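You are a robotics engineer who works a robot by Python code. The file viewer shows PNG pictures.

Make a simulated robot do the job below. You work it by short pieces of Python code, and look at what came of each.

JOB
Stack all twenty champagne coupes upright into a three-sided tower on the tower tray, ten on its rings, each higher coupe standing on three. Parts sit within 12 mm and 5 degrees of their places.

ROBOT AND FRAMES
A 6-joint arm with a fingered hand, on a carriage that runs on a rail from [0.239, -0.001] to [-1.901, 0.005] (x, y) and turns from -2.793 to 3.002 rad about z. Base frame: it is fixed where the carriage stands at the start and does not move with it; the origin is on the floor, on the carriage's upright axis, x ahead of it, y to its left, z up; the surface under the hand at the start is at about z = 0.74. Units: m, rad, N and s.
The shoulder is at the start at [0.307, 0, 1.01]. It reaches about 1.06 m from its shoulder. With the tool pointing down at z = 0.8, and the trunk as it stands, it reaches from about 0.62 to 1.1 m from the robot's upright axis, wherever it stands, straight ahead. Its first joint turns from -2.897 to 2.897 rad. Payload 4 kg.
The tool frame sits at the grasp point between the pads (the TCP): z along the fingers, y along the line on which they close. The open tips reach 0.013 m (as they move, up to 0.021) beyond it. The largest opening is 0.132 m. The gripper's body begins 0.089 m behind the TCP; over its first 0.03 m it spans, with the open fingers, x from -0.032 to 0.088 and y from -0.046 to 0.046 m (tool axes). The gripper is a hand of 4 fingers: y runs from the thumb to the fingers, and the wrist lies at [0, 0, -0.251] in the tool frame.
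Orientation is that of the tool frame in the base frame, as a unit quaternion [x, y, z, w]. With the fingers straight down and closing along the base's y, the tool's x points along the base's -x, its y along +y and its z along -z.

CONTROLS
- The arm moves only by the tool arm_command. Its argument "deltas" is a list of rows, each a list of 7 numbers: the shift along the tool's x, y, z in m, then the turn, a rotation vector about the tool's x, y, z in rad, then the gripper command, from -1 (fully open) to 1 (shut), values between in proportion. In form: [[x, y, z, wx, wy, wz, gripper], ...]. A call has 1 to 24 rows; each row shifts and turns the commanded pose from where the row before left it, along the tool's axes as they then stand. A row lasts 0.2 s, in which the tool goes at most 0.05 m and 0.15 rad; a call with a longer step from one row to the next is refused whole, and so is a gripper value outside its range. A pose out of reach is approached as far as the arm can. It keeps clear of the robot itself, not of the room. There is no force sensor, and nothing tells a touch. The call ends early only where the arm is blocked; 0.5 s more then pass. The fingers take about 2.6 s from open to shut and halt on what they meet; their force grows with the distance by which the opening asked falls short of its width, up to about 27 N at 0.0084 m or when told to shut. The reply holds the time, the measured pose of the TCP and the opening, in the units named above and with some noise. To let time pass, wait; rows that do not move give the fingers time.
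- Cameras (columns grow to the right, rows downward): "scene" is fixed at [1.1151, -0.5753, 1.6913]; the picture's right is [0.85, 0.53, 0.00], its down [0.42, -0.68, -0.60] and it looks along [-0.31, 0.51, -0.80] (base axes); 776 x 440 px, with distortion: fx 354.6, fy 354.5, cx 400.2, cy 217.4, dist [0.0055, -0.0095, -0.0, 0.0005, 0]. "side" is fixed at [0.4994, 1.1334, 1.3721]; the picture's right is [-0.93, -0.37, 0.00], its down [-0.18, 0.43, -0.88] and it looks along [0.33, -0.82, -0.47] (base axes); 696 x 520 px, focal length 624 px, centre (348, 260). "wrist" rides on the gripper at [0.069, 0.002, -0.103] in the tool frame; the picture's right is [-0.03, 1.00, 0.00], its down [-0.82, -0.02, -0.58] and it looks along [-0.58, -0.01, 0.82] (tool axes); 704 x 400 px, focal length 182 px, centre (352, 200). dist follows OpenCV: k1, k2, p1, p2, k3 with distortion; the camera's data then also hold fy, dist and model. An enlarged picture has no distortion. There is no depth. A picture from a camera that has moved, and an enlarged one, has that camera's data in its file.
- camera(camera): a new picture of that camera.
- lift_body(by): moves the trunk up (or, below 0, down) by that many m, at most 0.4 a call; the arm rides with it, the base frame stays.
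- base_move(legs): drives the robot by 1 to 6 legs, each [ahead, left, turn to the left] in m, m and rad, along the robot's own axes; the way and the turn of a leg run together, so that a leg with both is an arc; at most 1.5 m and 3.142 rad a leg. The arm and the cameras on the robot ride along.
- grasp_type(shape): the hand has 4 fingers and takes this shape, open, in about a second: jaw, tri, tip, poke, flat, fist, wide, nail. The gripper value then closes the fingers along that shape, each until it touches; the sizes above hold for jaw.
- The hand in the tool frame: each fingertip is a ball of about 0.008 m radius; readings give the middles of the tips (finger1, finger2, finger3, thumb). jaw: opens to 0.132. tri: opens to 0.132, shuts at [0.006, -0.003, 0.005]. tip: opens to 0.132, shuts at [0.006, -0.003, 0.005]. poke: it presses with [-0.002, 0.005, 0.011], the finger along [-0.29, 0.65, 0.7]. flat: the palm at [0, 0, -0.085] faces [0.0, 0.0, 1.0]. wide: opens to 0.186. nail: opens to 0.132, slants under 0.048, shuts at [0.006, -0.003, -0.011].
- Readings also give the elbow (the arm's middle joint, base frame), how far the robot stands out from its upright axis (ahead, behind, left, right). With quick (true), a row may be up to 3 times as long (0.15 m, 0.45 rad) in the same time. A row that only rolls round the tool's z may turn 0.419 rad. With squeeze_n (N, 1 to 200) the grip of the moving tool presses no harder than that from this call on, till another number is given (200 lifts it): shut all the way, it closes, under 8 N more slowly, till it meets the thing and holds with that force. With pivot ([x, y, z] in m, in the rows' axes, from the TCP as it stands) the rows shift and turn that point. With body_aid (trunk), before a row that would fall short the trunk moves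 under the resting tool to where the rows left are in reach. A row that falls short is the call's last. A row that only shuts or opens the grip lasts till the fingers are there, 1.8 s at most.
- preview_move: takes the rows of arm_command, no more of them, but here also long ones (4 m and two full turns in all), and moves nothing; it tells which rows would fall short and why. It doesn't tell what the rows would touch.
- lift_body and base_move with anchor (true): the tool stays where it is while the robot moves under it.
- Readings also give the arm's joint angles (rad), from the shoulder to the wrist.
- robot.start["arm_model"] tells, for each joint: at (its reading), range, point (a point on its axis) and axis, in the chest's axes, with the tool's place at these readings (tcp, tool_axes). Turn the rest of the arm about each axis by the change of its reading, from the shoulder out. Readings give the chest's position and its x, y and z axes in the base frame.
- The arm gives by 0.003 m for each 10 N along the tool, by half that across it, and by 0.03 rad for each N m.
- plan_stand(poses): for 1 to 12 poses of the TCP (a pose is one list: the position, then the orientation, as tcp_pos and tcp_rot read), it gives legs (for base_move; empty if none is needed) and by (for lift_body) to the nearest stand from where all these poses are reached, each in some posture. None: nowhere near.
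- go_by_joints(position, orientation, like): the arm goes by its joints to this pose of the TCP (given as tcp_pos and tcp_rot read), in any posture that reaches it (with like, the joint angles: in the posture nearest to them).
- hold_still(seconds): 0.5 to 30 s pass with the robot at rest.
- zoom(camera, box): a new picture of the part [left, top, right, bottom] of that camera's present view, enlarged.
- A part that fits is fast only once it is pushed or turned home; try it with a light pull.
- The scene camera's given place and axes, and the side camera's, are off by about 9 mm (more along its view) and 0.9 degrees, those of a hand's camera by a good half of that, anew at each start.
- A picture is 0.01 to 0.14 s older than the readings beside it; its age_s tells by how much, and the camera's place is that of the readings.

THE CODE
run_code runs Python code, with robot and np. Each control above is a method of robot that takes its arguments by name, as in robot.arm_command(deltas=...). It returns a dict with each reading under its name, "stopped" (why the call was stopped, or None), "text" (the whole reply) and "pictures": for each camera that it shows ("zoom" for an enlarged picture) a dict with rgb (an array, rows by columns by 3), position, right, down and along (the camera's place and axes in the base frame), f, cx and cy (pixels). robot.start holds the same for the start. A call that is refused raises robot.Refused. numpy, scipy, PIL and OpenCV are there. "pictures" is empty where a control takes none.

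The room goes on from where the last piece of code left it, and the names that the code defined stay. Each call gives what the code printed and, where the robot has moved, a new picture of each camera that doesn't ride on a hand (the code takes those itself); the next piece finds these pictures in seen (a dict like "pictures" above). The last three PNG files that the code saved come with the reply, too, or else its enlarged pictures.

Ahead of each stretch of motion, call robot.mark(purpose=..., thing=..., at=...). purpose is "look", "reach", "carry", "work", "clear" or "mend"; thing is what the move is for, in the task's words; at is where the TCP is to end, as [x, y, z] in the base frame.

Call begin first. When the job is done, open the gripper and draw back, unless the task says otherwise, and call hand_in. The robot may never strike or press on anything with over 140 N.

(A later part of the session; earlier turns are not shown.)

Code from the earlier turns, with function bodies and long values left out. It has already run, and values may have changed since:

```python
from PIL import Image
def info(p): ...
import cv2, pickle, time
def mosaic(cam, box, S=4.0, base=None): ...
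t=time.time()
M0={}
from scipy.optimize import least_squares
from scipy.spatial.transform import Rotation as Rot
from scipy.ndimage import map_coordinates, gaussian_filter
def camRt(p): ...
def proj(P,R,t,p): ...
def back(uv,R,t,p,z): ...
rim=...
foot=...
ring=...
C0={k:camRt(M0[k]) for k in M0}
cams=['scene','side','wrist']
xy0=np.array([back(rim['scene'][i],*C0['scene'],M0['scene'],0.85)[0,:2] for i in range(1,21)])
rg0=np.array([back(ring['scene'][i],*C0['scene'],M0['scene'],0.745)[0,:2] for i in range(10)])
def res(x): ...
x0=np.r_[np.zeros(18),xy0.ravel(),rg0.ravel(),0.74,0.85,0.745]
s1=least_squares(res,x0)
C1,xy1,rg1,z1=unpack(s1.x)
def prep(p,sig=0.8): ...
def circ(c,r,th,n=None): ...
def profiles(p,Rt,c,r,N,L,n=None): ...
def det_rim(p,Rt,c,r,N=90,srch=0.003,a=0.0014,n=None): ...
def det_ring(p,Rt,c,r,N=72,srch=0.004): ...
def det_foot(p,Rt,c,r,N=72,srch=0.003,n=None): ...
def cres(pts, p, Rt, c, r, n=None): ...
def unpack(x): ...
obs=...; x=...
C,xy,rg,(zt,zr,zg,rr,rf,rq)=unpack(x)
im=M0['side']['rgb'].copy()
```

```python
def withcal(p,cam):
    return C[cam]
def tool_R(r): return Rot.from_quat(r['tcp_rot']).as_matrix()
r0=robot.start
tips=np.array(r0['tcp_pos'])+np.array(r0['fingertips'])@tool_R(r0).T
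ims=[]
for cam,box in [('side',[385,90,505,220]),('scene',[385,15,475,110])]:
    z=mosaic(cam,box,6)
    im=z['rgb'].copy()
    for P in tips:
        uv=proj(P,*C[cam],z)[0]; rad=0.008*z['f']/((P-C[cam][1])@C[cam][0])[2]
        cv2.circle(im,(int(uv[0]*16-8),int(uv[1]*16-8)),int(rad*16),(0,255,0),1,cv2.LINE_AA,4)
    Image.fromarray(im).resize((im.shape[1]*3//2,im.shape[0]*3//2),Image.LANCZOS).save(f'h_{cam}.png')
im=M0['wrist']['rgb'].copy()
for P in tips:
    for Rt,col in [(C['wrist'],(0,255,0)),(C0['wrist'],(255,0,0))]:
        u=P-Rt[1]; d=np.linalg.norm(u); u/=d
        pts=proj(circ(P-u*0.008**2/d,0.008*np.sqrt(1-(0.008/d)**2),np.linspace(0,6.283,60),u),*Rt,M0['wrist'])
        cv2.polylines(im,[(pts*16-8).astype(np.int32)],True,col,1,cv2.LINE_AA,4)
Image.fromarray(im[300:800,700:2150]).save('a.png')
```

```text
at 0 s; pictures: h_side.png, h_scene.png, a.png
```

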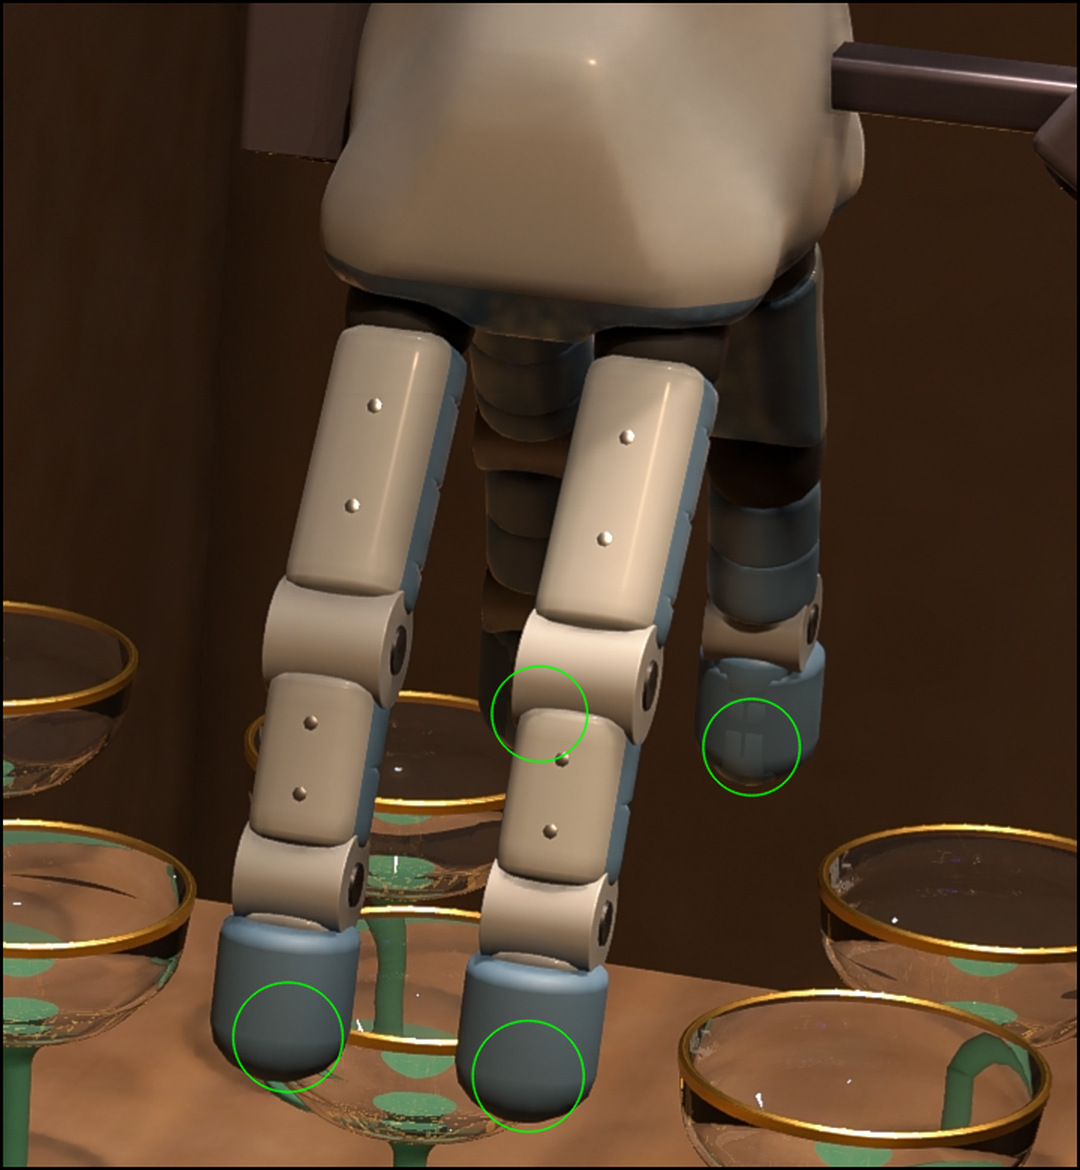

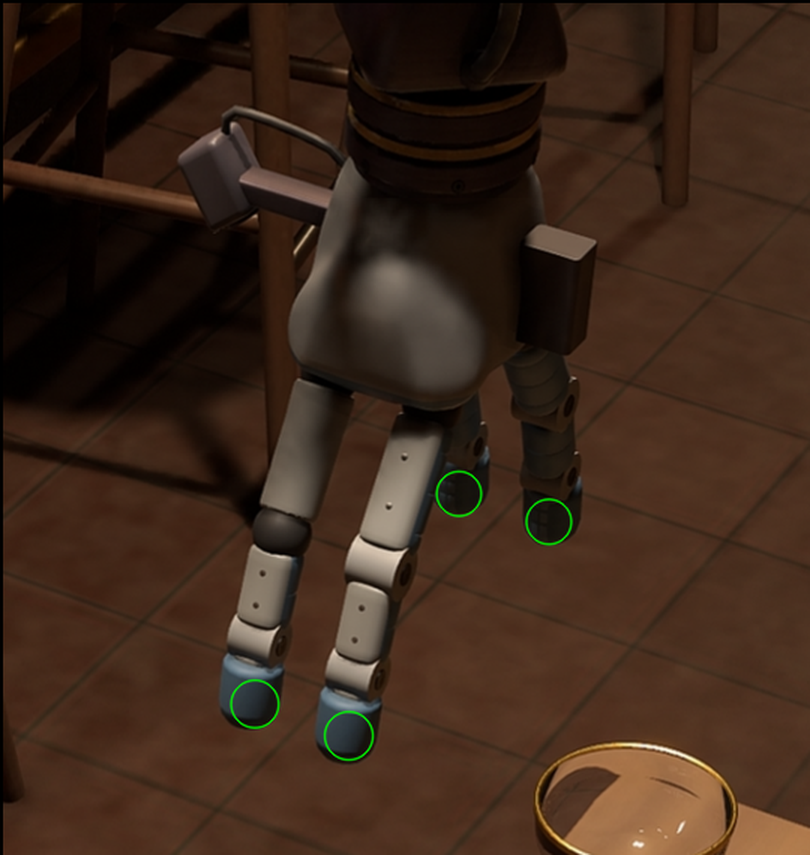

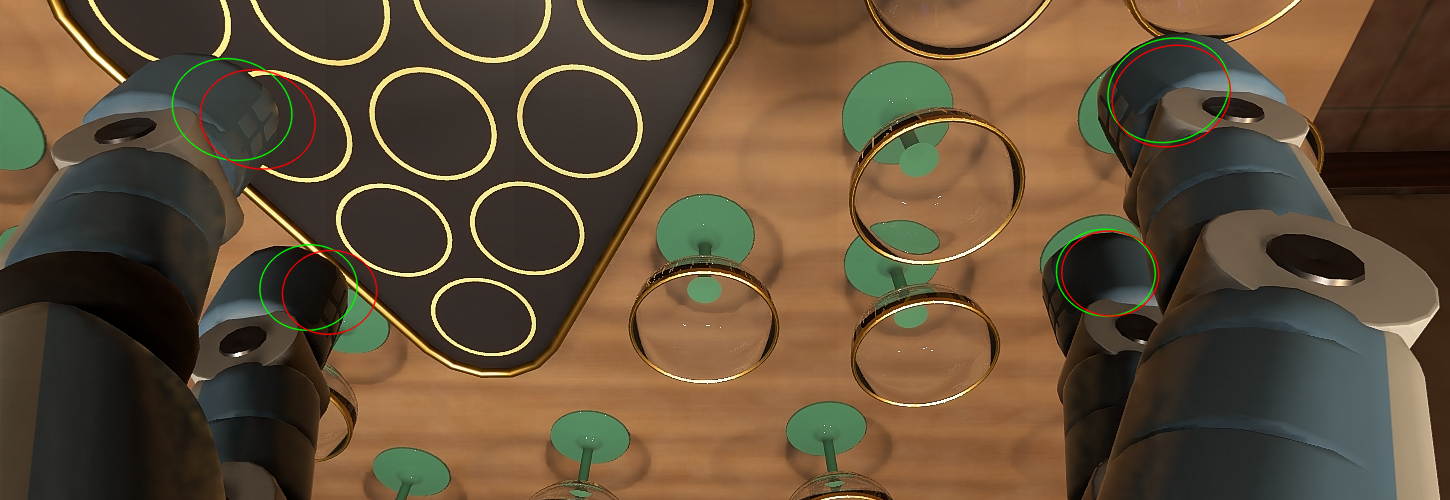

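```python
A=mosaic('scene',[150,90,360,300],4); B=mosaic('side',[520,60,696,520],2.5)
Image.fromarray(A['rgb']).save('a.png'); Image.fromarray(B['rgb']).save('b.png')
print(info(A),info(B))
def quat(psi): return (Rot.from_euler('z',psi)*Rot.from_quat([0,1,0,0])).as_quat()
for i in [4,20,9,3]:
    print(i,robot.plan_stand(poses=[[*xy[i-1],0.835,*quat(0)],[*xy[i-1],0.95,*quat(0)]])['text'])
print(robot.plan_stand(poses=[[*xy[3],0.835,*quat(0)],[*xy[3],0.95,*quat(0)],[0.81,0.146,1.17,*quat(0)]])['text'])
```

```text
{'position': array([ 1.1151, -0.5753,  1.6913]), 'right': array([0.8493, 0.5279, 0.    ]), 'down': array([ 0.4239, -0.6819, -0.596 ]), 'along': array([-0.3147,  0.5062, -0.803 ]), 'f': 1418.4, 'cx': 1000.8, 'cy': 509.6, 'rgb': (840, 840, 3)} {'position': array([0.4994, 1.1334, 1.3721]), 'right': array([-0.9273, -0.3744,  0.    ]), 'down': array([-0.1753,  0.4341, -0.8836]), 'along': array([ 0.3308, -0.8194, -0.4682]), 'f': 1560.0, 'cx': -430.0, 'cy': 500.0, 'rgb': (1150, 440, 3)}
4 legs: None
by: None
20 legs: [[0.242, -0.0007, 0.0], [0.0, 0.0, -0.262]]
by: 0.0
9 legs: [[0.242, -0.0007, 0.0], [0.0, 0.0, 0.262]]
by: 0.0
3 legs: [[0.2276, -0.0006, 0.0], [0.0, 0.0, 0.524]]
by: 0.0
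legs: None
by: None
at 0 s; pictures: scene, side, a.png, b.png
```

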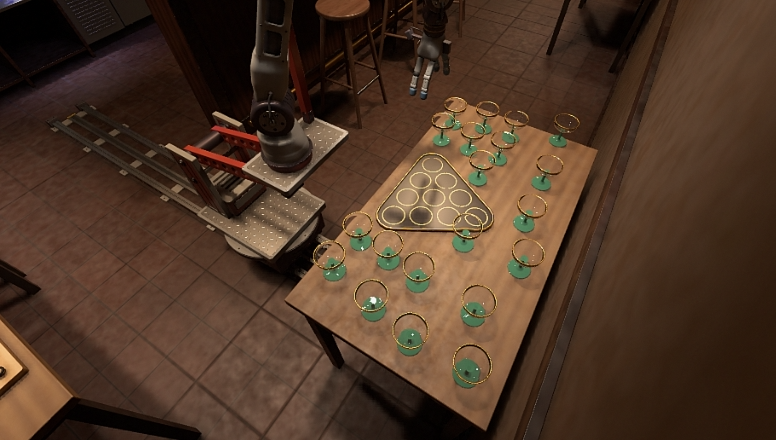

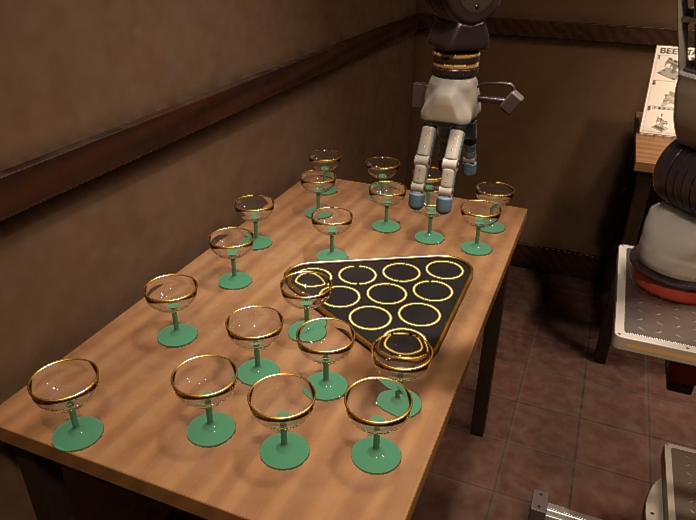

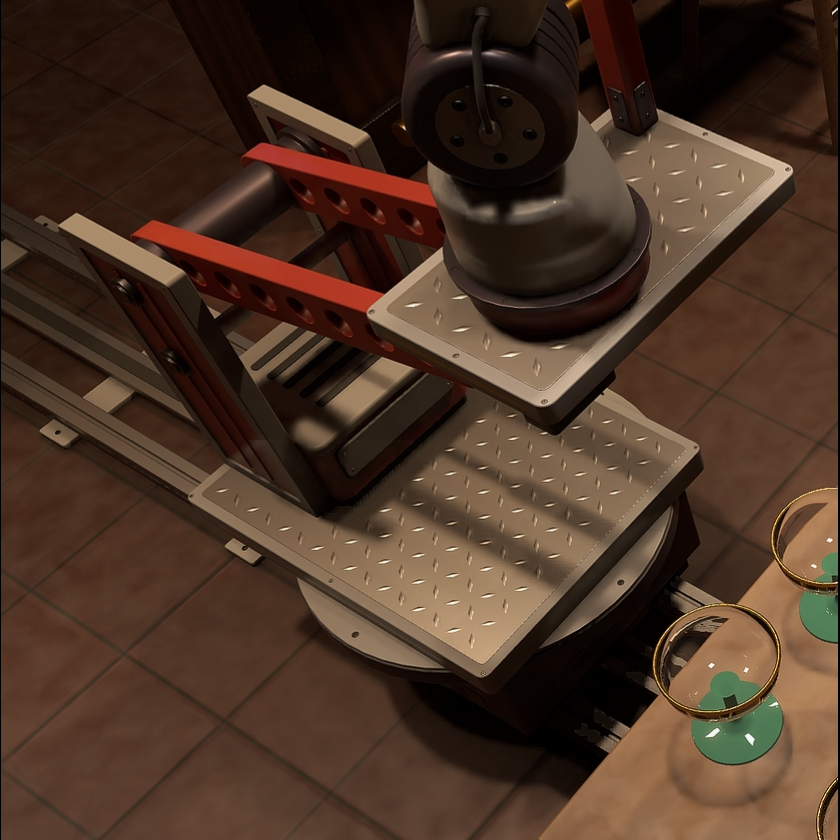

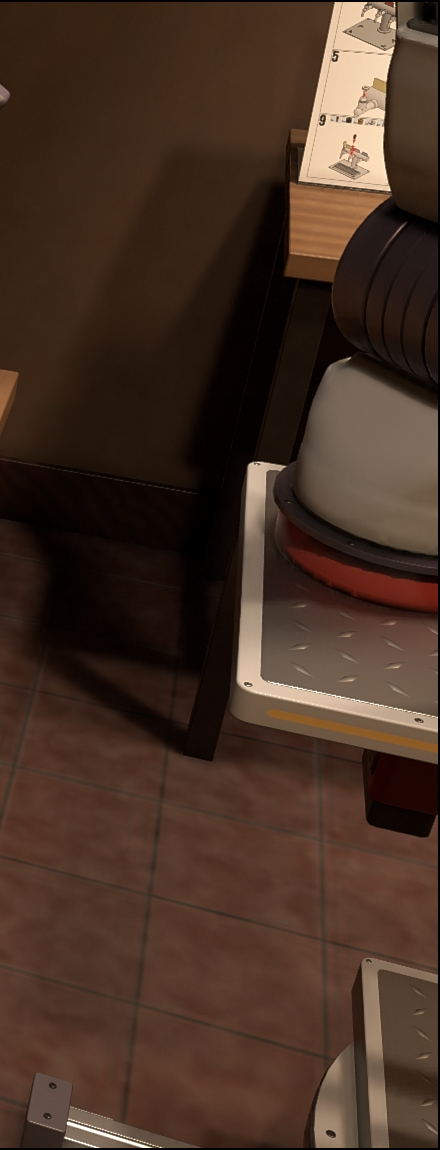

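```python
def ray(uv,Rt,p):
    d=Rt[0]@np.array([(uv[0]-p['cx'])/p['f'],(uv[1]-p['cy'])/p['f'],1]); return Rt[1],d/np.linalg.norm(d)
def tri(*rays):
    Am=sum(np.eye(3)-np.outer(d,d) for o,d in rays); b=sum((np.eye(3)-np.outer(d,d))@o for o,d in rays)
    P=np.linalg.solve(Am,b); return P,[float(np.linalg.norm(np.cross(P-o,d))) for o,d in rays]
for a,b in [((544,402),(257,465)),((787,170),(248,684)),((793,192),(232,716)),((695,447),(368,961))]:
    print(tri(ray(a,C['scene'],A),ray(b,C['side'],B)))
print(back([[373,312],[705,134]],*C['scene'],A,0.785))
am=robot.start['arm_model']; J=[0,1,3,4,5,6]
def fk(q,chest=np.array([0.307,0,1.0106]),hd=0.):
    R=np.eye(3); t=np.zeros(3); pts=[]
    for j,qq in zip(J,q):
        a=np.array(am['axis'][j]); a/=np.linalg.norm(a); p=np.array(am['point'][j])
        pts.append(R@p+t)
        Rj=Rot.from_rotvec(a*(qq-am['at'][j])).as_matrix()
        t=t+R@(p-Rj@p); R=R@Rj
    Rz=Rot.from_euler('z',hd).as_matrix()
    return chest+Rz@(R@np.array(am['tcp'])+t), Rz@R@np.array(am['tool_axes']).T, chest+np.array(pts)@Rz.T
q0=np.array(am['at'])[J]
for e in [0.035,0.2,0.3,0.5,1.0,2.3,2.565]:
    q=q0.copy(); q[2]=e; P=fk(q)[2]; print(e,np.linalg.norm(P[4]-P[1]))
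def rows_to(p0,R0,p1,R1,g):
    return [*(R0.T@(p1-p0)),*Rot.from_matrix(R0.T@R1).as_rotvec(),g]
Rd=lambda psi: Rot.from_quat(quat(psi)).as_matrix()
p0=np.array(r0['tcp_pos'])
for d in [1.08,1.09,1.10,1.11,1.12]:
    print(d,robot.preview_move(deltas=[rows_to(p0,Rd(0),np.array([d,0,0.835]),Rd(0),-1)])['text'])
for d,z in [(0.62,0.835),(0.58,0.835),(0.58,0.95),(0.54,0.95),(0.54,1.05),(0.5,1.15)]:
    print(d,z,robot.preview_move(deltas=[rows_to(p0,Rd(0),np.array([d,0,z]),Rd(0),-1)])['text'])
```

```text
(array([ 0.4015, -0.1246,  0.8088]), [0.0006727382375144778, 0.0006727382375146147])
(array([0.4014, 0.2095, 0.8092]), [0.0003605722153694722, 0.0003605722153695473])
(array([0.4052, 0.2097, 0.7836]), [0.000986749498136307, 0.0009867494981363302])
(array([0.2868, 0.0795, 0.4874]), [0.0346579075436984, 0.03465790754369822])
[[ 0.1817 -0.112   0.785 ]
 [ 0.281   0.232   0.785 ]]
0.035 0.8012580663664167
0.2 0.8039949610188225
0.3 0.8030010218692909
0.5 0.7950208413264118
1.0 0.7408189571979247
2.3 0.40231201219053453
2.565 0.3077318913913301
1.08 every row is in reach
fingertips at the last pose, as now bent (base frame): [[1.062, 0.074, 0.83], [1.098, 0.074, 0.83], [1.098, -0.074, 0.83], [1.062, -0.074, 0.83]]
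1.09 every row is in reach
fingertips at the last pose, as now bent (base frame): [[1.072, 0.074, 0.83], [1.108, 0.074, 0.83], [1.108, -0.074, 0.83], [1.072, -0.074, 0.83]]
1.1 every row is in reach
fingertips at the last pose, as now bent (base frame): [[1.082, 0.074, 0.83], [1.118, 0.074, 0.83], [1.118, -0.074, 0.83], [1.082, -0.074, 0.83]]
1.11 would fall short: row 1 (row 1: the arm is stretched; short by 0.004 m and 0.0 rad; the last pose is in reach with the trunk moved by -0.05 m; with body_aid the robot looks for a place from which the rows are in reach)
fingertips at the last pose, as now bent (base frame): [[1.092, 0.074, 0.83], [1.128, 0.074, 0.83], [1.128, -0.074, 0.83], [1.092, -0.074, 0.83]]
1.12 would fall short: row 1 (row 1: the arm is stretched; short by 0.017 m and 0.0 rad; no clear posture reaches the last pose from here; it does with the tool turned by [0.367, -0.367, 0.0] rad about the base axes; with body_aid the robot looks for a place from which the rows are in reach)
fingertips at the last pose, as now bent (base frame): [[1.102, 0.074, 0.83], [1.138, 0.074, 0.83], [1.138, -0.074, 0.83], [1.102, -0.074, 0.83]]
0.62 0.835 every row is in reach
fingertips at the last pose, as now bent (base frame): [[0.602, 0.074, 0.83], [0.638, 0.074, 0.83], [0.638, -0.074, 0.83], [0.602, -0.074, 0.83]]
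0.58 0.835 would fall short: row 1 (row 1: joint 3 at its end (1 is at the shoulder); short by 0.055 m and 0.0 rad; the last pose is in reach with the trunk moved by -0.1 m; with body_aid the robot looks for a place from which the rows are in reach)
fingertips at the last pose, as now bent (base frame): [[0.562, 0.074, 0.83], [0.598, 0.074, 0.83], [0.598, -0.074, 0.83], [0.562, -0.074, 0.83]]
0.58 0.95 every row is in reach
fingertips at the last pose, as now bent (base frame): [[0.562, 0.074, 0.945], [0.598, 0.074, 0.945], [0.598, -0.074, 0.945], [0.562, -0.074, 0.945]]
0.54 0.95 would fall short: row 1 (row 1: joint 3 at its end (1 is at the shoulder); short by 0.012 m and 0.0 rad; the last pose is in reach with the trunk moved by -0.05 m; with body_aid the robot looks for a place from which the rows are in reach)
fingertips at the last pose, as now bent (base frame): [[0.522, 0.074, 0.945], [0.558, 0.074, 0.945], [0.558, -0.074, 0.945], [0.522, -0.074, 0.945]]
0.54 1.05 every row is in reach
fingertips at the last pose, as now bent (base frame): [[0.522, 0.074, 1.045], [0.558, 0.074, 1.045], [0.558, -0.074, 1.045], [0.522, -0.074, 1.045]]
0.5 1.15 every row is in reach
fingertips at the last pose, as now bent (base frame): [[0.482, 0.074, 1.145], [0.518, 0.074, 1.145], [0.518, -0.074, 1.145], [0.482, -0.074, 1.145]]
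at 0 s; pictures: scene, side
```

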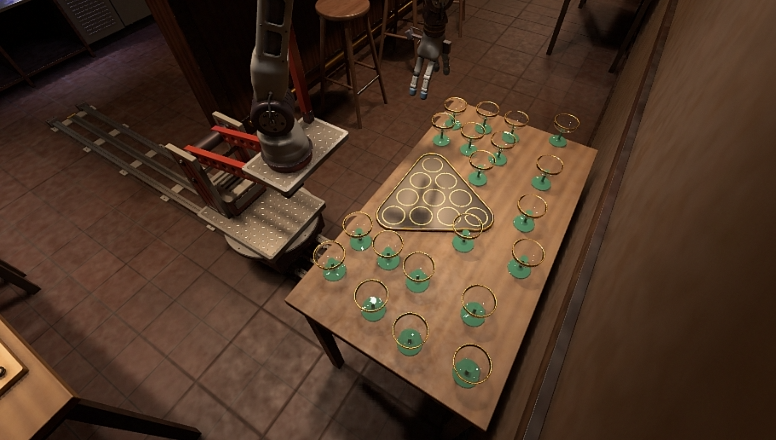

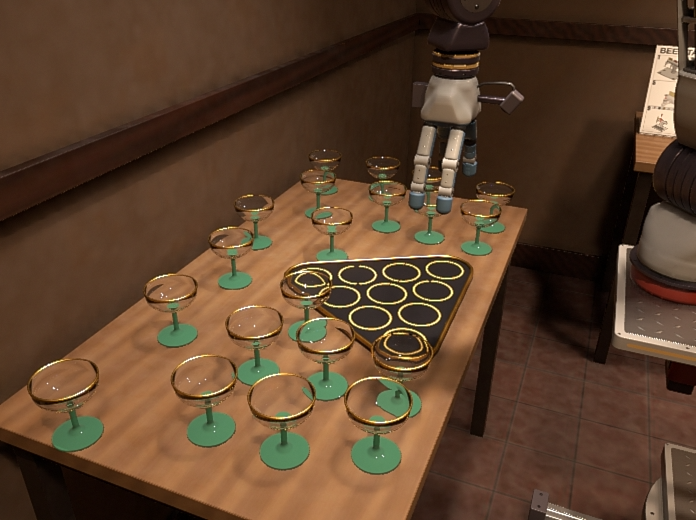

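```python
H=0.0993; ZT=0.7410; ZTRAY=0.7497; GD=0.004   # coupe height, table, tray, TCP below rim top
cups={i+1:np.array([*xy[i],ZT]) for i in range(20)}   # foot centres of standing coupes
RG=rg.copy()
prof=np.array([(0.034,0),(0.034,0.003),(0.006,0.01),(0.006,0.055),(0.016,0.059),(0.026,0.063),(0.037,0.072),(0.0425,0.083),(0.044,0.095),(0.044,H)])
pz=np.r_[np.linspace(0,0.003,2),np.linspace(0.01,H,30)]; pr_=np.interp(pz,prof[:,1],prof[:,0])
def cup_clear(c,others):
    best=(9,None)
    for k,o in others.items():
        d=np.hypot(*(c[:2]-o[:2]))
        if d>0.16: continue
        g=np.clip(d-pr_[:,None]-pr_[None,:],0,None); dz=c[2]+pz[:,None]-o[2]-pz[None,:]
        m=np.hypot(g,dz).min()
        if g.min()==0 and abs(c[2]-o[2])<H-0.002 and m<0.003: m=0
        if m<best[0]: best=(m,k)
    return best
def fing_clear(p,psi,w,others):
    R=Rd(psi); best=(9,None)
    P=np.array([p+R@np.array([sx*0.018,sy*(w/2+0.008),z]) for sx in(1,-1) for sy in(1,-1) for z in(0.004,-0.005,-0.02,-0.04,-0.06)])
    for k,o in others.items():
        d=np.hypot(*(P[:,:2]-o[:2]).T)
        if d.min()>0.12: continue
        m=np.hypot(np.clip(d[:,None]-pr_[None,:],0,None),P[:,2:3]-o[2]-pz[None,:]).min()-0.010
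        if m<best[0]: best=(m,k)
    return best
gv=lambda w: float(np.clip(1-w/0.066,-1,1))
cmd={'p':np.array(r0['tcp_pos']),'psi':0.0,'g':-1.0}; last=r0; LOG=[]
def yaw_of(r):
    R=tool_R(r); return np.arctan2(-R[1,0],-R[0,0])
def mkrows(path):
    rows=[]; p,psi=cmd['p'],cmd['psi']
    for q,ps,g in path:
        rows.append([float(v) for v in [*(Rd(psi).T@(q-p)),0,0,-(ps-psi),g]]); p,psi=q,ps
    return rows
def run(path,**kw):
    global last
    rows=mkrows(path); assert len(rows)<=24
    r=robot.arm_command(deltas=rows,**kw); last=r
    cmd.update(p=np.array(path[-1][0]),psi=path[-1][1],g=path[-1][2])
    e=np.array(r['tcp_pos'])-cmd['p']; er=Rot.from_matrix(tool_R(r)@Rd(cmd['psi']).T).as_rotvec()
    print(f"t={r['time_s']} n={len(rows)} tcp={r['tcp_pos']} err_mm={np.round(e*1e3,1)} rot_mrad={np.round(er*1e3,0)} w={r['width']} stop={r['stopped']}")
    if r['stopped'] or np.linalg.norm(e)>0.006: print(r['text']); raise RuntimeError('move fell short')
    return r
ss=lambda u: (1-np.cos(np.pi*np.clip(u,0,1)))/2
def arc(p0,psi0,p1,psi1,ztop,t,Tu,Tx,Td,a,b):
    # rise in [0,Tu], cross in [a,a+Tx], sink in [b,b+Td]
    u=ss((t-a)/Tx)
    z=p0[2]+(ztop-p0[2])*ss(t/Tu)+(p1[2]-ztop)*ss((t-b)/Td)
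    return np.array([*(p0[:2]+(p1[:2]-p0[:2])*u),z]),psi0+(psi1-psi0)*u,u
def plan_arc(p1,psi1,ztop,clear,margin,w0=None,w1=None,vx=0.21,vz=0.17,vd=0.13):
    p0,psi0=cmd['p'],cmd['psi']; p1=np.array(p1,float)
    Tu=max(0.6,1.57*abs(ztop-p0[2])/vz); Td=max(0.8,1.57*abs(ztop-p1[2])/vd)
    Tx=max(0.8,1.57*np.linalg.norm(p1[:2]-p0[:2])/vx,1.57*abs(psi1-psi0)/0.68)
    wf=lambda u: None if w0 is None else w0+(w1-w0)*np.clip(u*2,0,1)
    m0=min(margin,clear(p0,psi0,wf(0))[0]-3e-4); m1=min(margin,clear(p1,psi1,wf(1))[0]-3e-4)
    def ok(a,b,first):
        ts=np.arange(0,a+Tx/2,0.08) if first else np.arange(a+Tx/2,max(b+Td,a+Tx),0.08)
        for t in ts:
            p,ps,u=arc(p0,psi0,p1,psi1,ztop,t,Tu,Tx,Td,a,b)
            d=np.linalg.norm(p[:2]-(p0 if first else p1)[:2])
            if d<3e-4: continue
            if clear(p,ps,wf(u))[0]<min(margin,(m0 if first else m1)+0.7*d): return False
        return True
    amin=0 if abs(ztop-p0[2])<1e-4 else min(0.35,Tu*0.5)
    for a in np.arange(amin,Tu+0.15,0.1):
        if ok(a,99,True): break
    else: raise RuntimeError('no clear start')
    for b in np.arange(max(a+Tx-Td+0.4,min(Tu,a+Tx)*(amin>0)),a+Tx+0.15,0.1):
        if ok(a,b,False): break
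    else: raise RuntimeError('no clear end')
    T=max(b+Td,a+Tx); n=int(np.ceil(T/0.2-1e-6))
    while True:
        pts=[arc(p0,psi0,p1,psi1,ztop,t,Tu,Tx,Td,a,b) for t in np.linspace(0,T,n+1)]
        st=max(np.linalg.norm(pts[i+1][0]-pts[i][0]) for i in range(n)); sr=max(abs(pts[i+1][1]-pts[i][1]) for i in range(n))
        if st>0.0495 or sr>0.148: n+=1
        else: break
    if n>24:
        pt2=[arc(p0,psi0,p1,psi1,ztop,t,Tu,Tx,Td,a,b) for t in np.linspace(0,T,25)]
        if max(np.linalg.norm(pt2[i+1][0]-pt2[i][0]) for i in range(24))<0.0495 and max(abs(pt2[i+1][1]-pt2[i][1]) for i in range(24))<0.148: pts=pt2
    return [(p,ps,cmd['g'] if w0 is None else gv(wf(u))) for p,ps,u in pts[1:]]
WOPEN=0.106
tgt=np.array([*cups[8][:2],ZT+H+0.03]); psi=-np.pi/3
n=13; p0=cmd['p'].copy()
path=[(np.array([*(p0[:2]+(tgt[:2]-p0[:2])*ss(k/(n-2))),p0[2]+(tgt[2]-p0[2])*ss(k/n)]),psi*ss(k/(n-1)),gv(0.132+(WOPEN-0.132)*min(1,k/6))) for k in range(1,n+1)]
print(min(fing_clear(p,ps,0.12,cups)[0] for p,ps,g in path))
robot.mark(purpose='reach',thing='champagne coupe',at=[*map(float,cups[8][:2]),ZT+H-GD])
r=run(path); print(r['text'])
W1=mosaic('wrist',[0,0,704,400],2.2); Image.fromarray(W1['rgb']).save('a.png'); print(info(W1))
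```

```text
0.027012188545609175
t=3.0 n=13 tcp=[0.9012, 0.3117, 0.8706] err_mm=[ 0.6 -0.2  0.3] rot_mrad=[-2.  4. -0.] w=0.1051 stop=None
time_s: 3.0
tcp_pos: [0.9012, 0.3117, 0.8706]
tcp_rot: [0.5, 0.866, -0.002, -0.001]
width: 0.1051
shape: jaw
fingertips: [[0.0178, 0.0596, 0.0057], [-0.018, 0.0599, 0.0059], [-0.0185, -0.0596, 0.0064], [0.0183, -0.0607, 0.0054]]
joint angles: [-0.483, 0.787, 0.0, 1.325, -0.002, 1.033, -0.04]
elbow: [0.5991, 0.1531, 1.2821]
joints allow a turn about the tool's z of: [2.967, -2.967]
trunk travel left (down, up): [-0.325, 0.303]
robot x, y, heading: [-0.0002, 0.0053, 0.005]
stands out: [0.98, 2.132, 0.4, 0.238]
chest position: [0.3071, 0.0006, 1.0113]
chest axes: [[1.0, 0.0, 0.0], [0.0, 1.0, 0.0], [0.0, 0.0, 1.0]]
{'position': array([0.8694, 0.372 , 0.9734]), 'right': array([ 0.8774,  0.4798, -0.0037]), 'down': array([ 0.3934, -0.7151,  0.5778]), 'along': array([ 0.2746, -0.5085, -0.8162]), 'f': 400.84000000000003, 'cx': 774.4000000000001, 'cy': 440.00000000000006, 'rgb': (880, 1548, 3)}
at 3 s; pictures: scene, side, a.png
```

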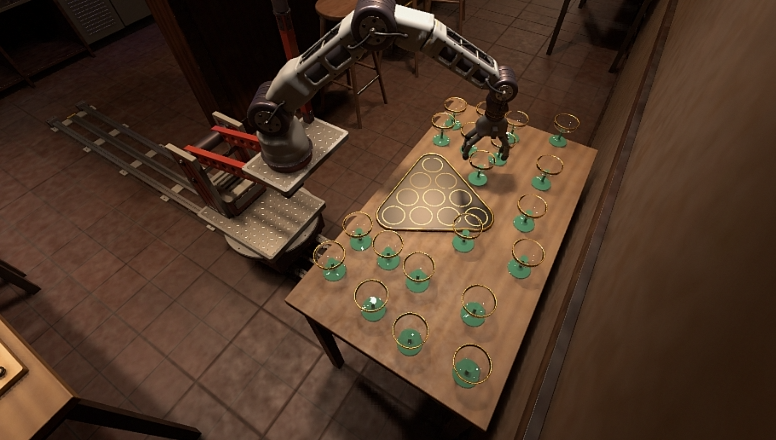

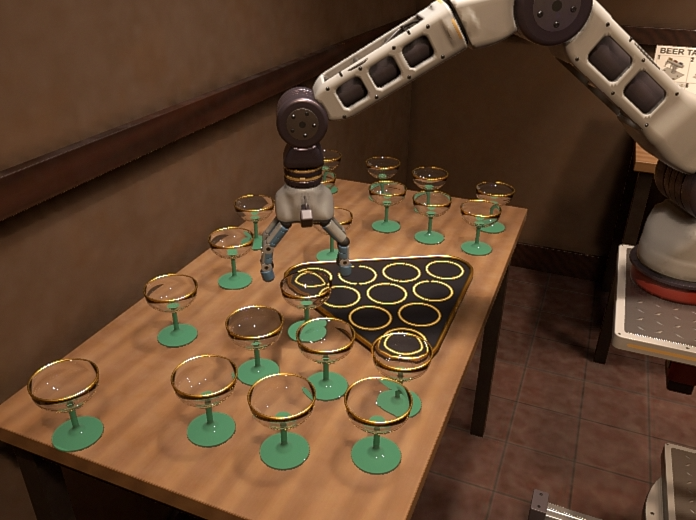

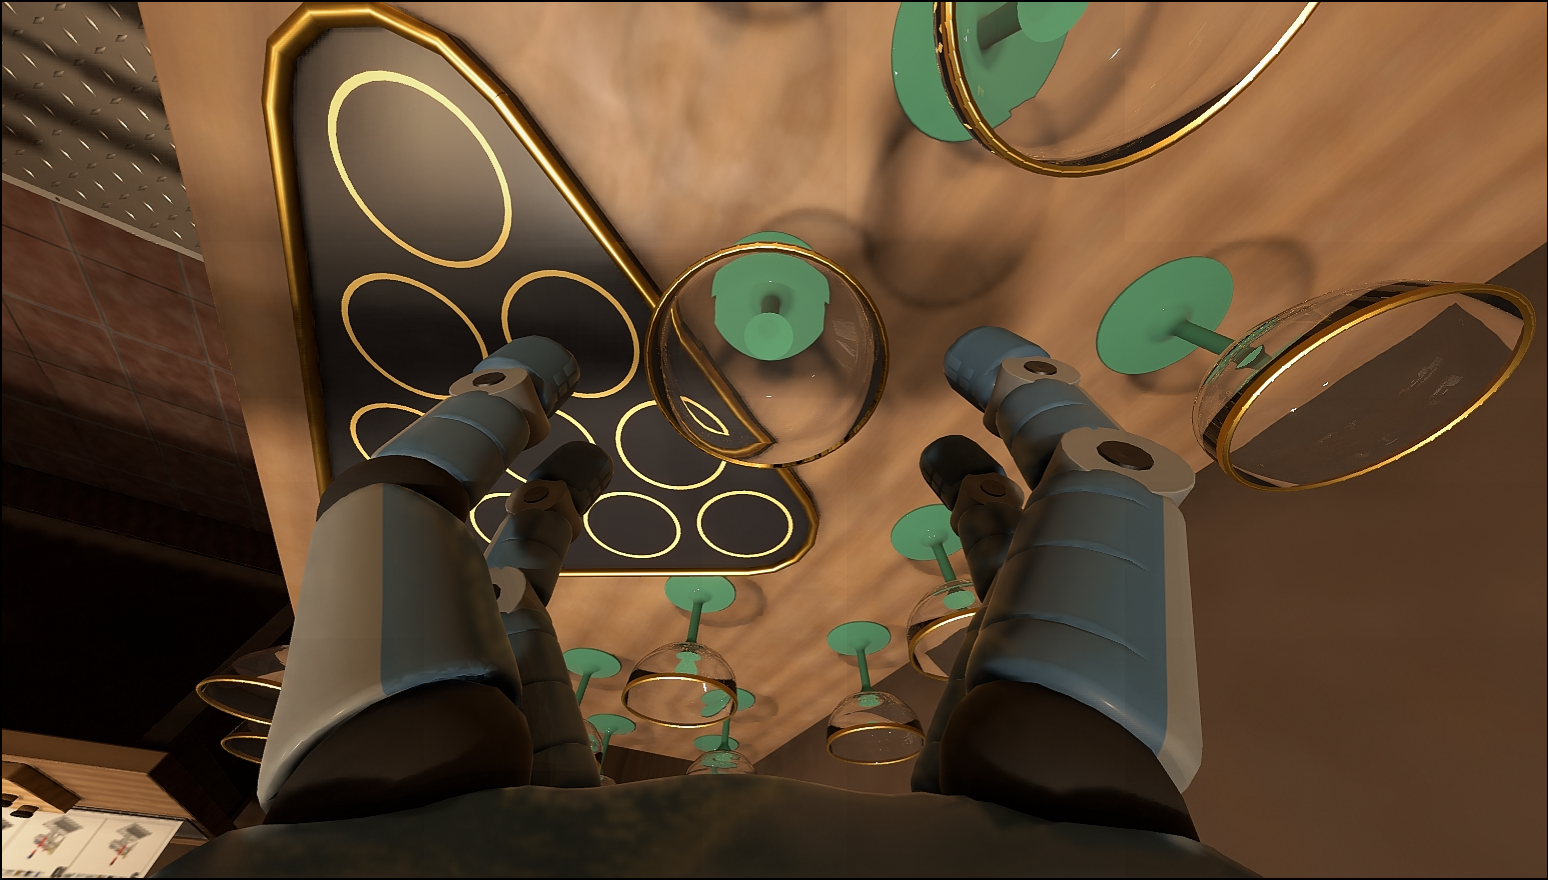

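```python
RR=float(rr); RF=float(rf); RQ=float(rq); ZRIM=float(zr); ZFOOT=float(zt); ZRING=float(zg)
XY0=xy.copy()                    # model frame, fixed for good
HR=ZRIM-ZT; HF=ZFOOT-ZT
onTable=set(range(1,21)); freeRings=set(range(10))
X={'t':C0['wrist'][0].T@(C['wrist'][1]-C0['wrist'][1]),'R':C0['wrist'][0].T@C['wrist'][0]}
Y={'R':np.eye(3),'t':np.zeros(3),'s':1.0}; PC=np.array([0.85,0.15,0.84])
b2m=lambda P: PC+Y['s']*(np.asarray(P)-PC)@Y['R'].T+Y['t']
m2b=lambda P: PC+((np.asarray(P)-PC-Y['t'])@Y['R'])/Y['s']
def wcam(p):
    R,t=camRt(p); return Y['R']@R@X['R'], b2m(t+R@X['t'])
def pnp(p,Rt,verbose=True):
    if '_g' not in p: prep(p)
    R0,t0=Rt; d=np.zeros(6)
    mk=lambda d:(R0@Rot.from_rotvec(d[3:]).as_matrix(),t0+d[:3])
    for sr in (0.007,0.0035):
        Rt=mk(d); ob=[]
        def vis(c):
            q=(np.array(c)-Rt[1])@Rt[0]; return q[2]>0.06 and np.linalg.norm(q)<0.62
        for i in freeRings:
            c=[*RG[i],ZRING]
            if vis(c): ob.append((c,RQ,det_ring(p,Rt,c,RQ,N=48,srch=sr),1.0))
        for i in onTable:
            c=[*XY0[i-1],ZFOOT]
            if vis(c): ob.append((c,RF,det_foot(p,Rt,c,RF,N=48,srch=sr),0.5))
            c=[*XY0[i-1],ZRIM]
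            if vis(c) and sr<0.005: ob.append((c,RR,det_rim(p,Rt,c,RR,N=40,srch=0.002),0.3))
        ob=[o for o in ob if len(o[2])>8]
        f=lambda d: np.concatenate([w*cres(pts,p,mk(d),c,r) for c,r,pts,w in ob]+[d[:3]/0.01,d[3:]/0.03])
        s=least_squares(f,d,loss='cauchy',f_scale=0.4,x_scale=0.001); d=s.x
    if verbose: print('pnp n',len(s.fun),'med',round(float(np.median(np.abs(s.fun))),2),'d mm',np.round(d[:3]*1e3,1),'mrad',np.round(d[3:]*1e3,1))
    return mk(d)
HE=[(C0['wrist'],C['wrist'])]
Xp=dict(X)
def handeye():
    def setp(v):
        X.update(t=v[:3],R=Rot.from_rotvec(v[3:6]).as_matrix()); Y.update(t=v[6:9],R=Rot.from_rotvec(v[9:12]).as_matrix(),s=1+v[12])
    def f(v):
        setp(v); o=[]
        for (Rn,tn),(Rm,tm) in HE:
            o+=[(b2m(tn+Rn@X['t'])-tm)/0.0005,Rot.from_matrix(Rm.T@Y['R']@Rn@X['R']).as_rotvec()/0.002]
        o+=[v[:3]/0.004,v[3:6]/0.008,v[6:9]/np.array([0.003,0.003,0.0015]),v[9:12]/0.004,[v[12]/0.006]]
        return np.concatenate(o)
    s=least_squares(f,np.zeros(13),loss='soft_l1',f_scale=2); setp(s.x)
    e=s.fun[:6*len(HE)].reshape(-1,6)
    print('X',s.x[:6]*1e3,'Y',s.x[6:]*1e3,'rms mm',np.sqrt((e[:,:3]**2).mean(0))*0.5,'mrad',np.sqrt((e[:,3:]**2).mean(0))*2)
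Rt=pnp(W1,wcam(W1)); HE.append((camRt(W1),Rt)); handeye()
print(m2b([*XY0[7],ZT+H]))
for k in range(4):
    q=robot.camera(camera='wrist'); print(q.get('tcp_pos'),q['pictures']['wrist']['position'],q['pictures']['wrist']['along'])
```

```text
pnp n 795 med 0.17 d mm [-0.5 -0.4  1.2] mrad [ 0.4 -0.3  0.7]
X [ 2.8853  1.6319  1.4766  1.5001 -1.4429 -5.2865] Y [-0.5009  0.1967 -0.0358 -0.1577 -0.9739 -0.1496 -3.7944] rms mm [0.0161 0.0633 0.1496] mrad [0.0551 0.5028 0.1767]
[0.9013 0.3123 0.8403]
None [0.8694 0.372  0.9734] [ 0.2746 -0.5085 -0.8162]
None [0.8694 0.372  0.9734] [ 0.2746 -0.5085 -0.8162]
None [0.8694 0.372  0.9734] [ 0.2746 -0.5085 -0.8162]
None [0.8694 0.372  0.9734] [ 0.2746 -0.5085 -0.8162]
at 3 s; pictures: none, as the robot has not moved
```

```python
def line(p1,n,g=None):
    p0=cmd['p'].copy(); return [(p0+(np.array(p1)-p0)*ss(k/n),cmd['psi'],cmd['g'] if g is None else g) for k in range(1,n+1)]
def grip(): return run([(cmd['p'].copy(),cmd['psi'],1.0)],squeeze_n=8)
pg=m2b([*XY0[7],ZT+H-GD])
r=run(line(pg,4))
r=grip(); print(r['fingertips'])
W=mosaic('wrist',[200,60,510,300],3); Image.fromarray(W['rgb']).save('a.png')
Z=mosaic('side',[250,225,366,345],6); Image.fromarray(Z['rgb']).save('b.png')
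```

```text
t=4.3 n=4 tcp=[0.9014, 0.3131, 0.8376] err_mm=[0.1 0.8 1.3] rot_mrad=[-2.  4. -0.] w=0.1051 stop=None
t=6.5 n=1 tcp=[0.9015, 0.3123, 0.8368] err_mm=[0.2 0.  0.5] rot_mrad=[-2.  4. -0.] w=0.0731 stop=None
[[0.0186, 0.0431, 0.0045], [-0.0183, 0.0428, 0.005], [-0.0179, -0.043, 0.006], [0.0178, -0.0458, 0.0054]]
at 7 s; pictures: scene, side, a.png, b.png
```

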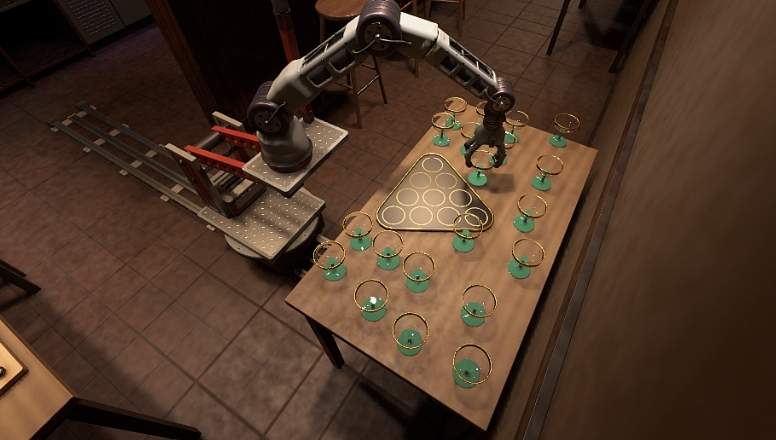

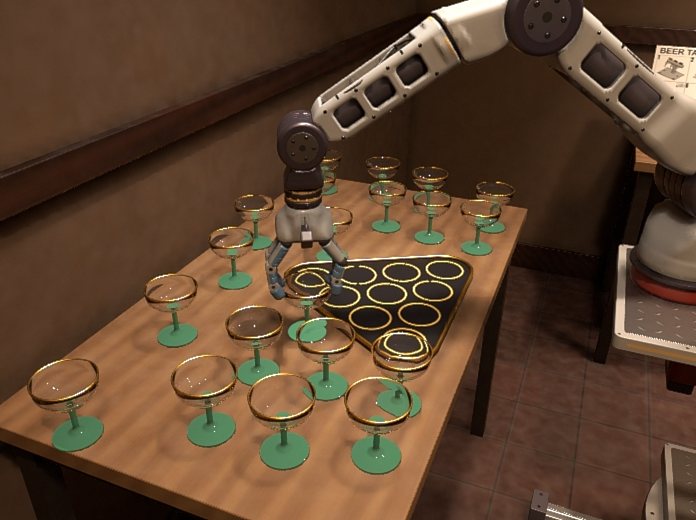

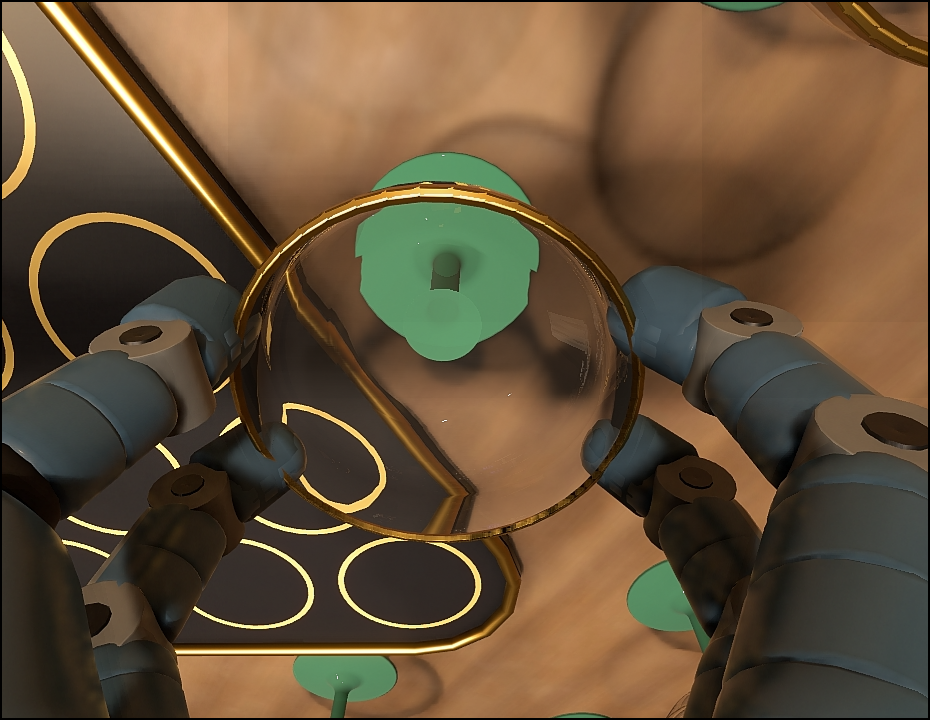

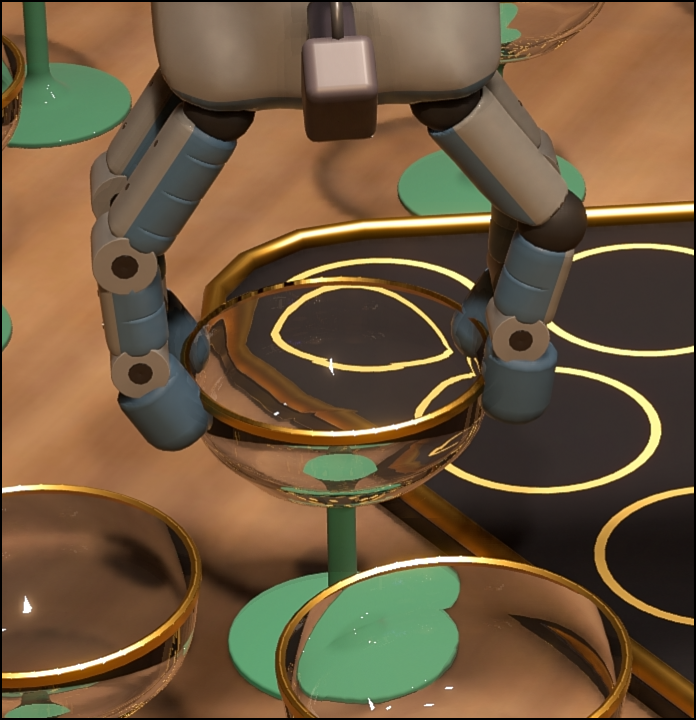

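```python
def fit_cup(views,c0,n0=(0,0,1),srch=(0.005,0.0025),zprior=0.004,tprior=0.05,foot=True,draw=None):
    # c0: foot-bottom centre guess (model frame). parameters: rim centre and tilt
    n0=np.array(n0,float); v=np.r_[np.array(c0)+HR*n0,n0[:2]]; v0=v.copy()
    def geo(v):
        n=np.array([v[3],v[4],np.sqrt(1-v[3]**2-v[4]**2)]); return v[:3],v[:3]-(HR-HF)*n,n
    for sr in srch:
        cr,cf,n=geo(v); ob=[]
        for p,Rt in views:
            if '_g' not in p: prep(p)
            sc=p['f']/((cr-Rt[1])@Rt[0])[2]/1000
            ob.append((p,Rt,0,det_rim(p,Rt,cr,RR,N=72,srch=sr,a=0.0013,n=n),sc))
            if foot:
                pts=det_foot(p,Rt,cf,RF,N=120,srch=max(sr,0.003),n=n)
                if len(pts):   # drop points seen through the bowl
                    hull=np.vstack([proj(circ(cr-n*(HR-z_),r_+0.001,np.linspace(0,6.28,40),n),*Rt,p) for r_,z_ in prof[4:]])
                    hull=cv2.convexHull(hull.astype(np.float32))
                    pts=pts[[cv2.pointPolygonTest(hull,(float(q[0]),float(q[1])),False)<0 for q in pts]]
                ob.append((p,Rt,1,pts,p['f']/((cf-Rt[1])@Rt[0])[2]/1000))
        ob=[o for o in ob if len(o[3])>3]
        def f(v):
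            cr,cf,n=geo(v)
            return np.concatenate([cres(pts,p,Rt,cf if k else cr,RF if k else RR,n)/sc/(0.2 if k else 0.35) for p,Rt,k,pts,sc in ob]+[[(v[2]-v0[2])/zprior],(v[3:]-v0[3:])/tprior])
        s=least_squares(f,v,loss='cauchy',x_scale=[1e-3]*3+[1e-2]*2); v=s.x
    cr,cf,n=geo(v)
    if draw:
        p,Rt=views[0]; im=p['rgb'].copy()
        for c_,r_ in((cr,RR),(cf,RF)): cv2.polylines(im,[(proj(circ(c_,r_,np.linspace(0,6.283,90),n),*Rt,p)*16-8).astype(np.int32)],True,(0,255,255),1,cv2.LINE_AA,4)
        for pp,_,k,pts,sc in ob:
            if pp is p:
                for q in pts: cv2.circle(im,(int(q[0]),int(q[1])),2,(255,0,255),-1)
        Image.fromarray(im).save(draw)
    return dict(rim=cr,base=cr-HR*n,n=n,med=float(np.median(np.abs(s.fun))),cnt=[len(o[3]) for o in ob])
Rt=pnp(W,wcam(W))
F=fit_cup([(W,Rt)],[*XY0[7],ZT],draw='a.png'); print(F,XY0[7])
print(fit_cup([(Z,C['side'])],[*XY0[7],ZT]))
im=Z['rgb'].copy()
for P in np.array(last['tcp_pos'])+np.array(last['fingertips'])@tool_R(last).T:
    P=b2m(P); uv=proj(P,*C['side'],Z)[0]; rad=0.008*Z['f']/((P-C['side'][1])@C['side'][0])[2]
    cv2.circle(im,(int(uv[0]*16-8),int(uv[1]*16-8)),int(rad*16),(0,255,0),1,cv2.LINE_AA,4)
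Image.fromarray(im[180:530,60:620]).resize((1400,875),Image.LANCZOS).save('b.png')
```

```text
pnp n 269 med 0.15 d mm [-0.6  0.3 -0.7] mrad [ 2.9  0.  -0.3]
{'rim': array([0.8999, 0.3122, 0.8398]), 'base': array([0.9004, 0.312 , 0.7418]), 'n': array([-0.0053,  0.0017,  1.    ]), 'med': 0.4105852674100487, 'cnt': [71, 29]} [0.9006 0.3119]
{'rim': array([0.8979, 0.3158, 0.8408]), 'base': array([0.8995, 0.3141, 0.7427]), 'n': array([-0.0162,  0.0169,  0.9997]), 'med': 1.0143524636571086, 'cnt': [72, 84]}
at 7 s; pictures: a.png, b.png
```

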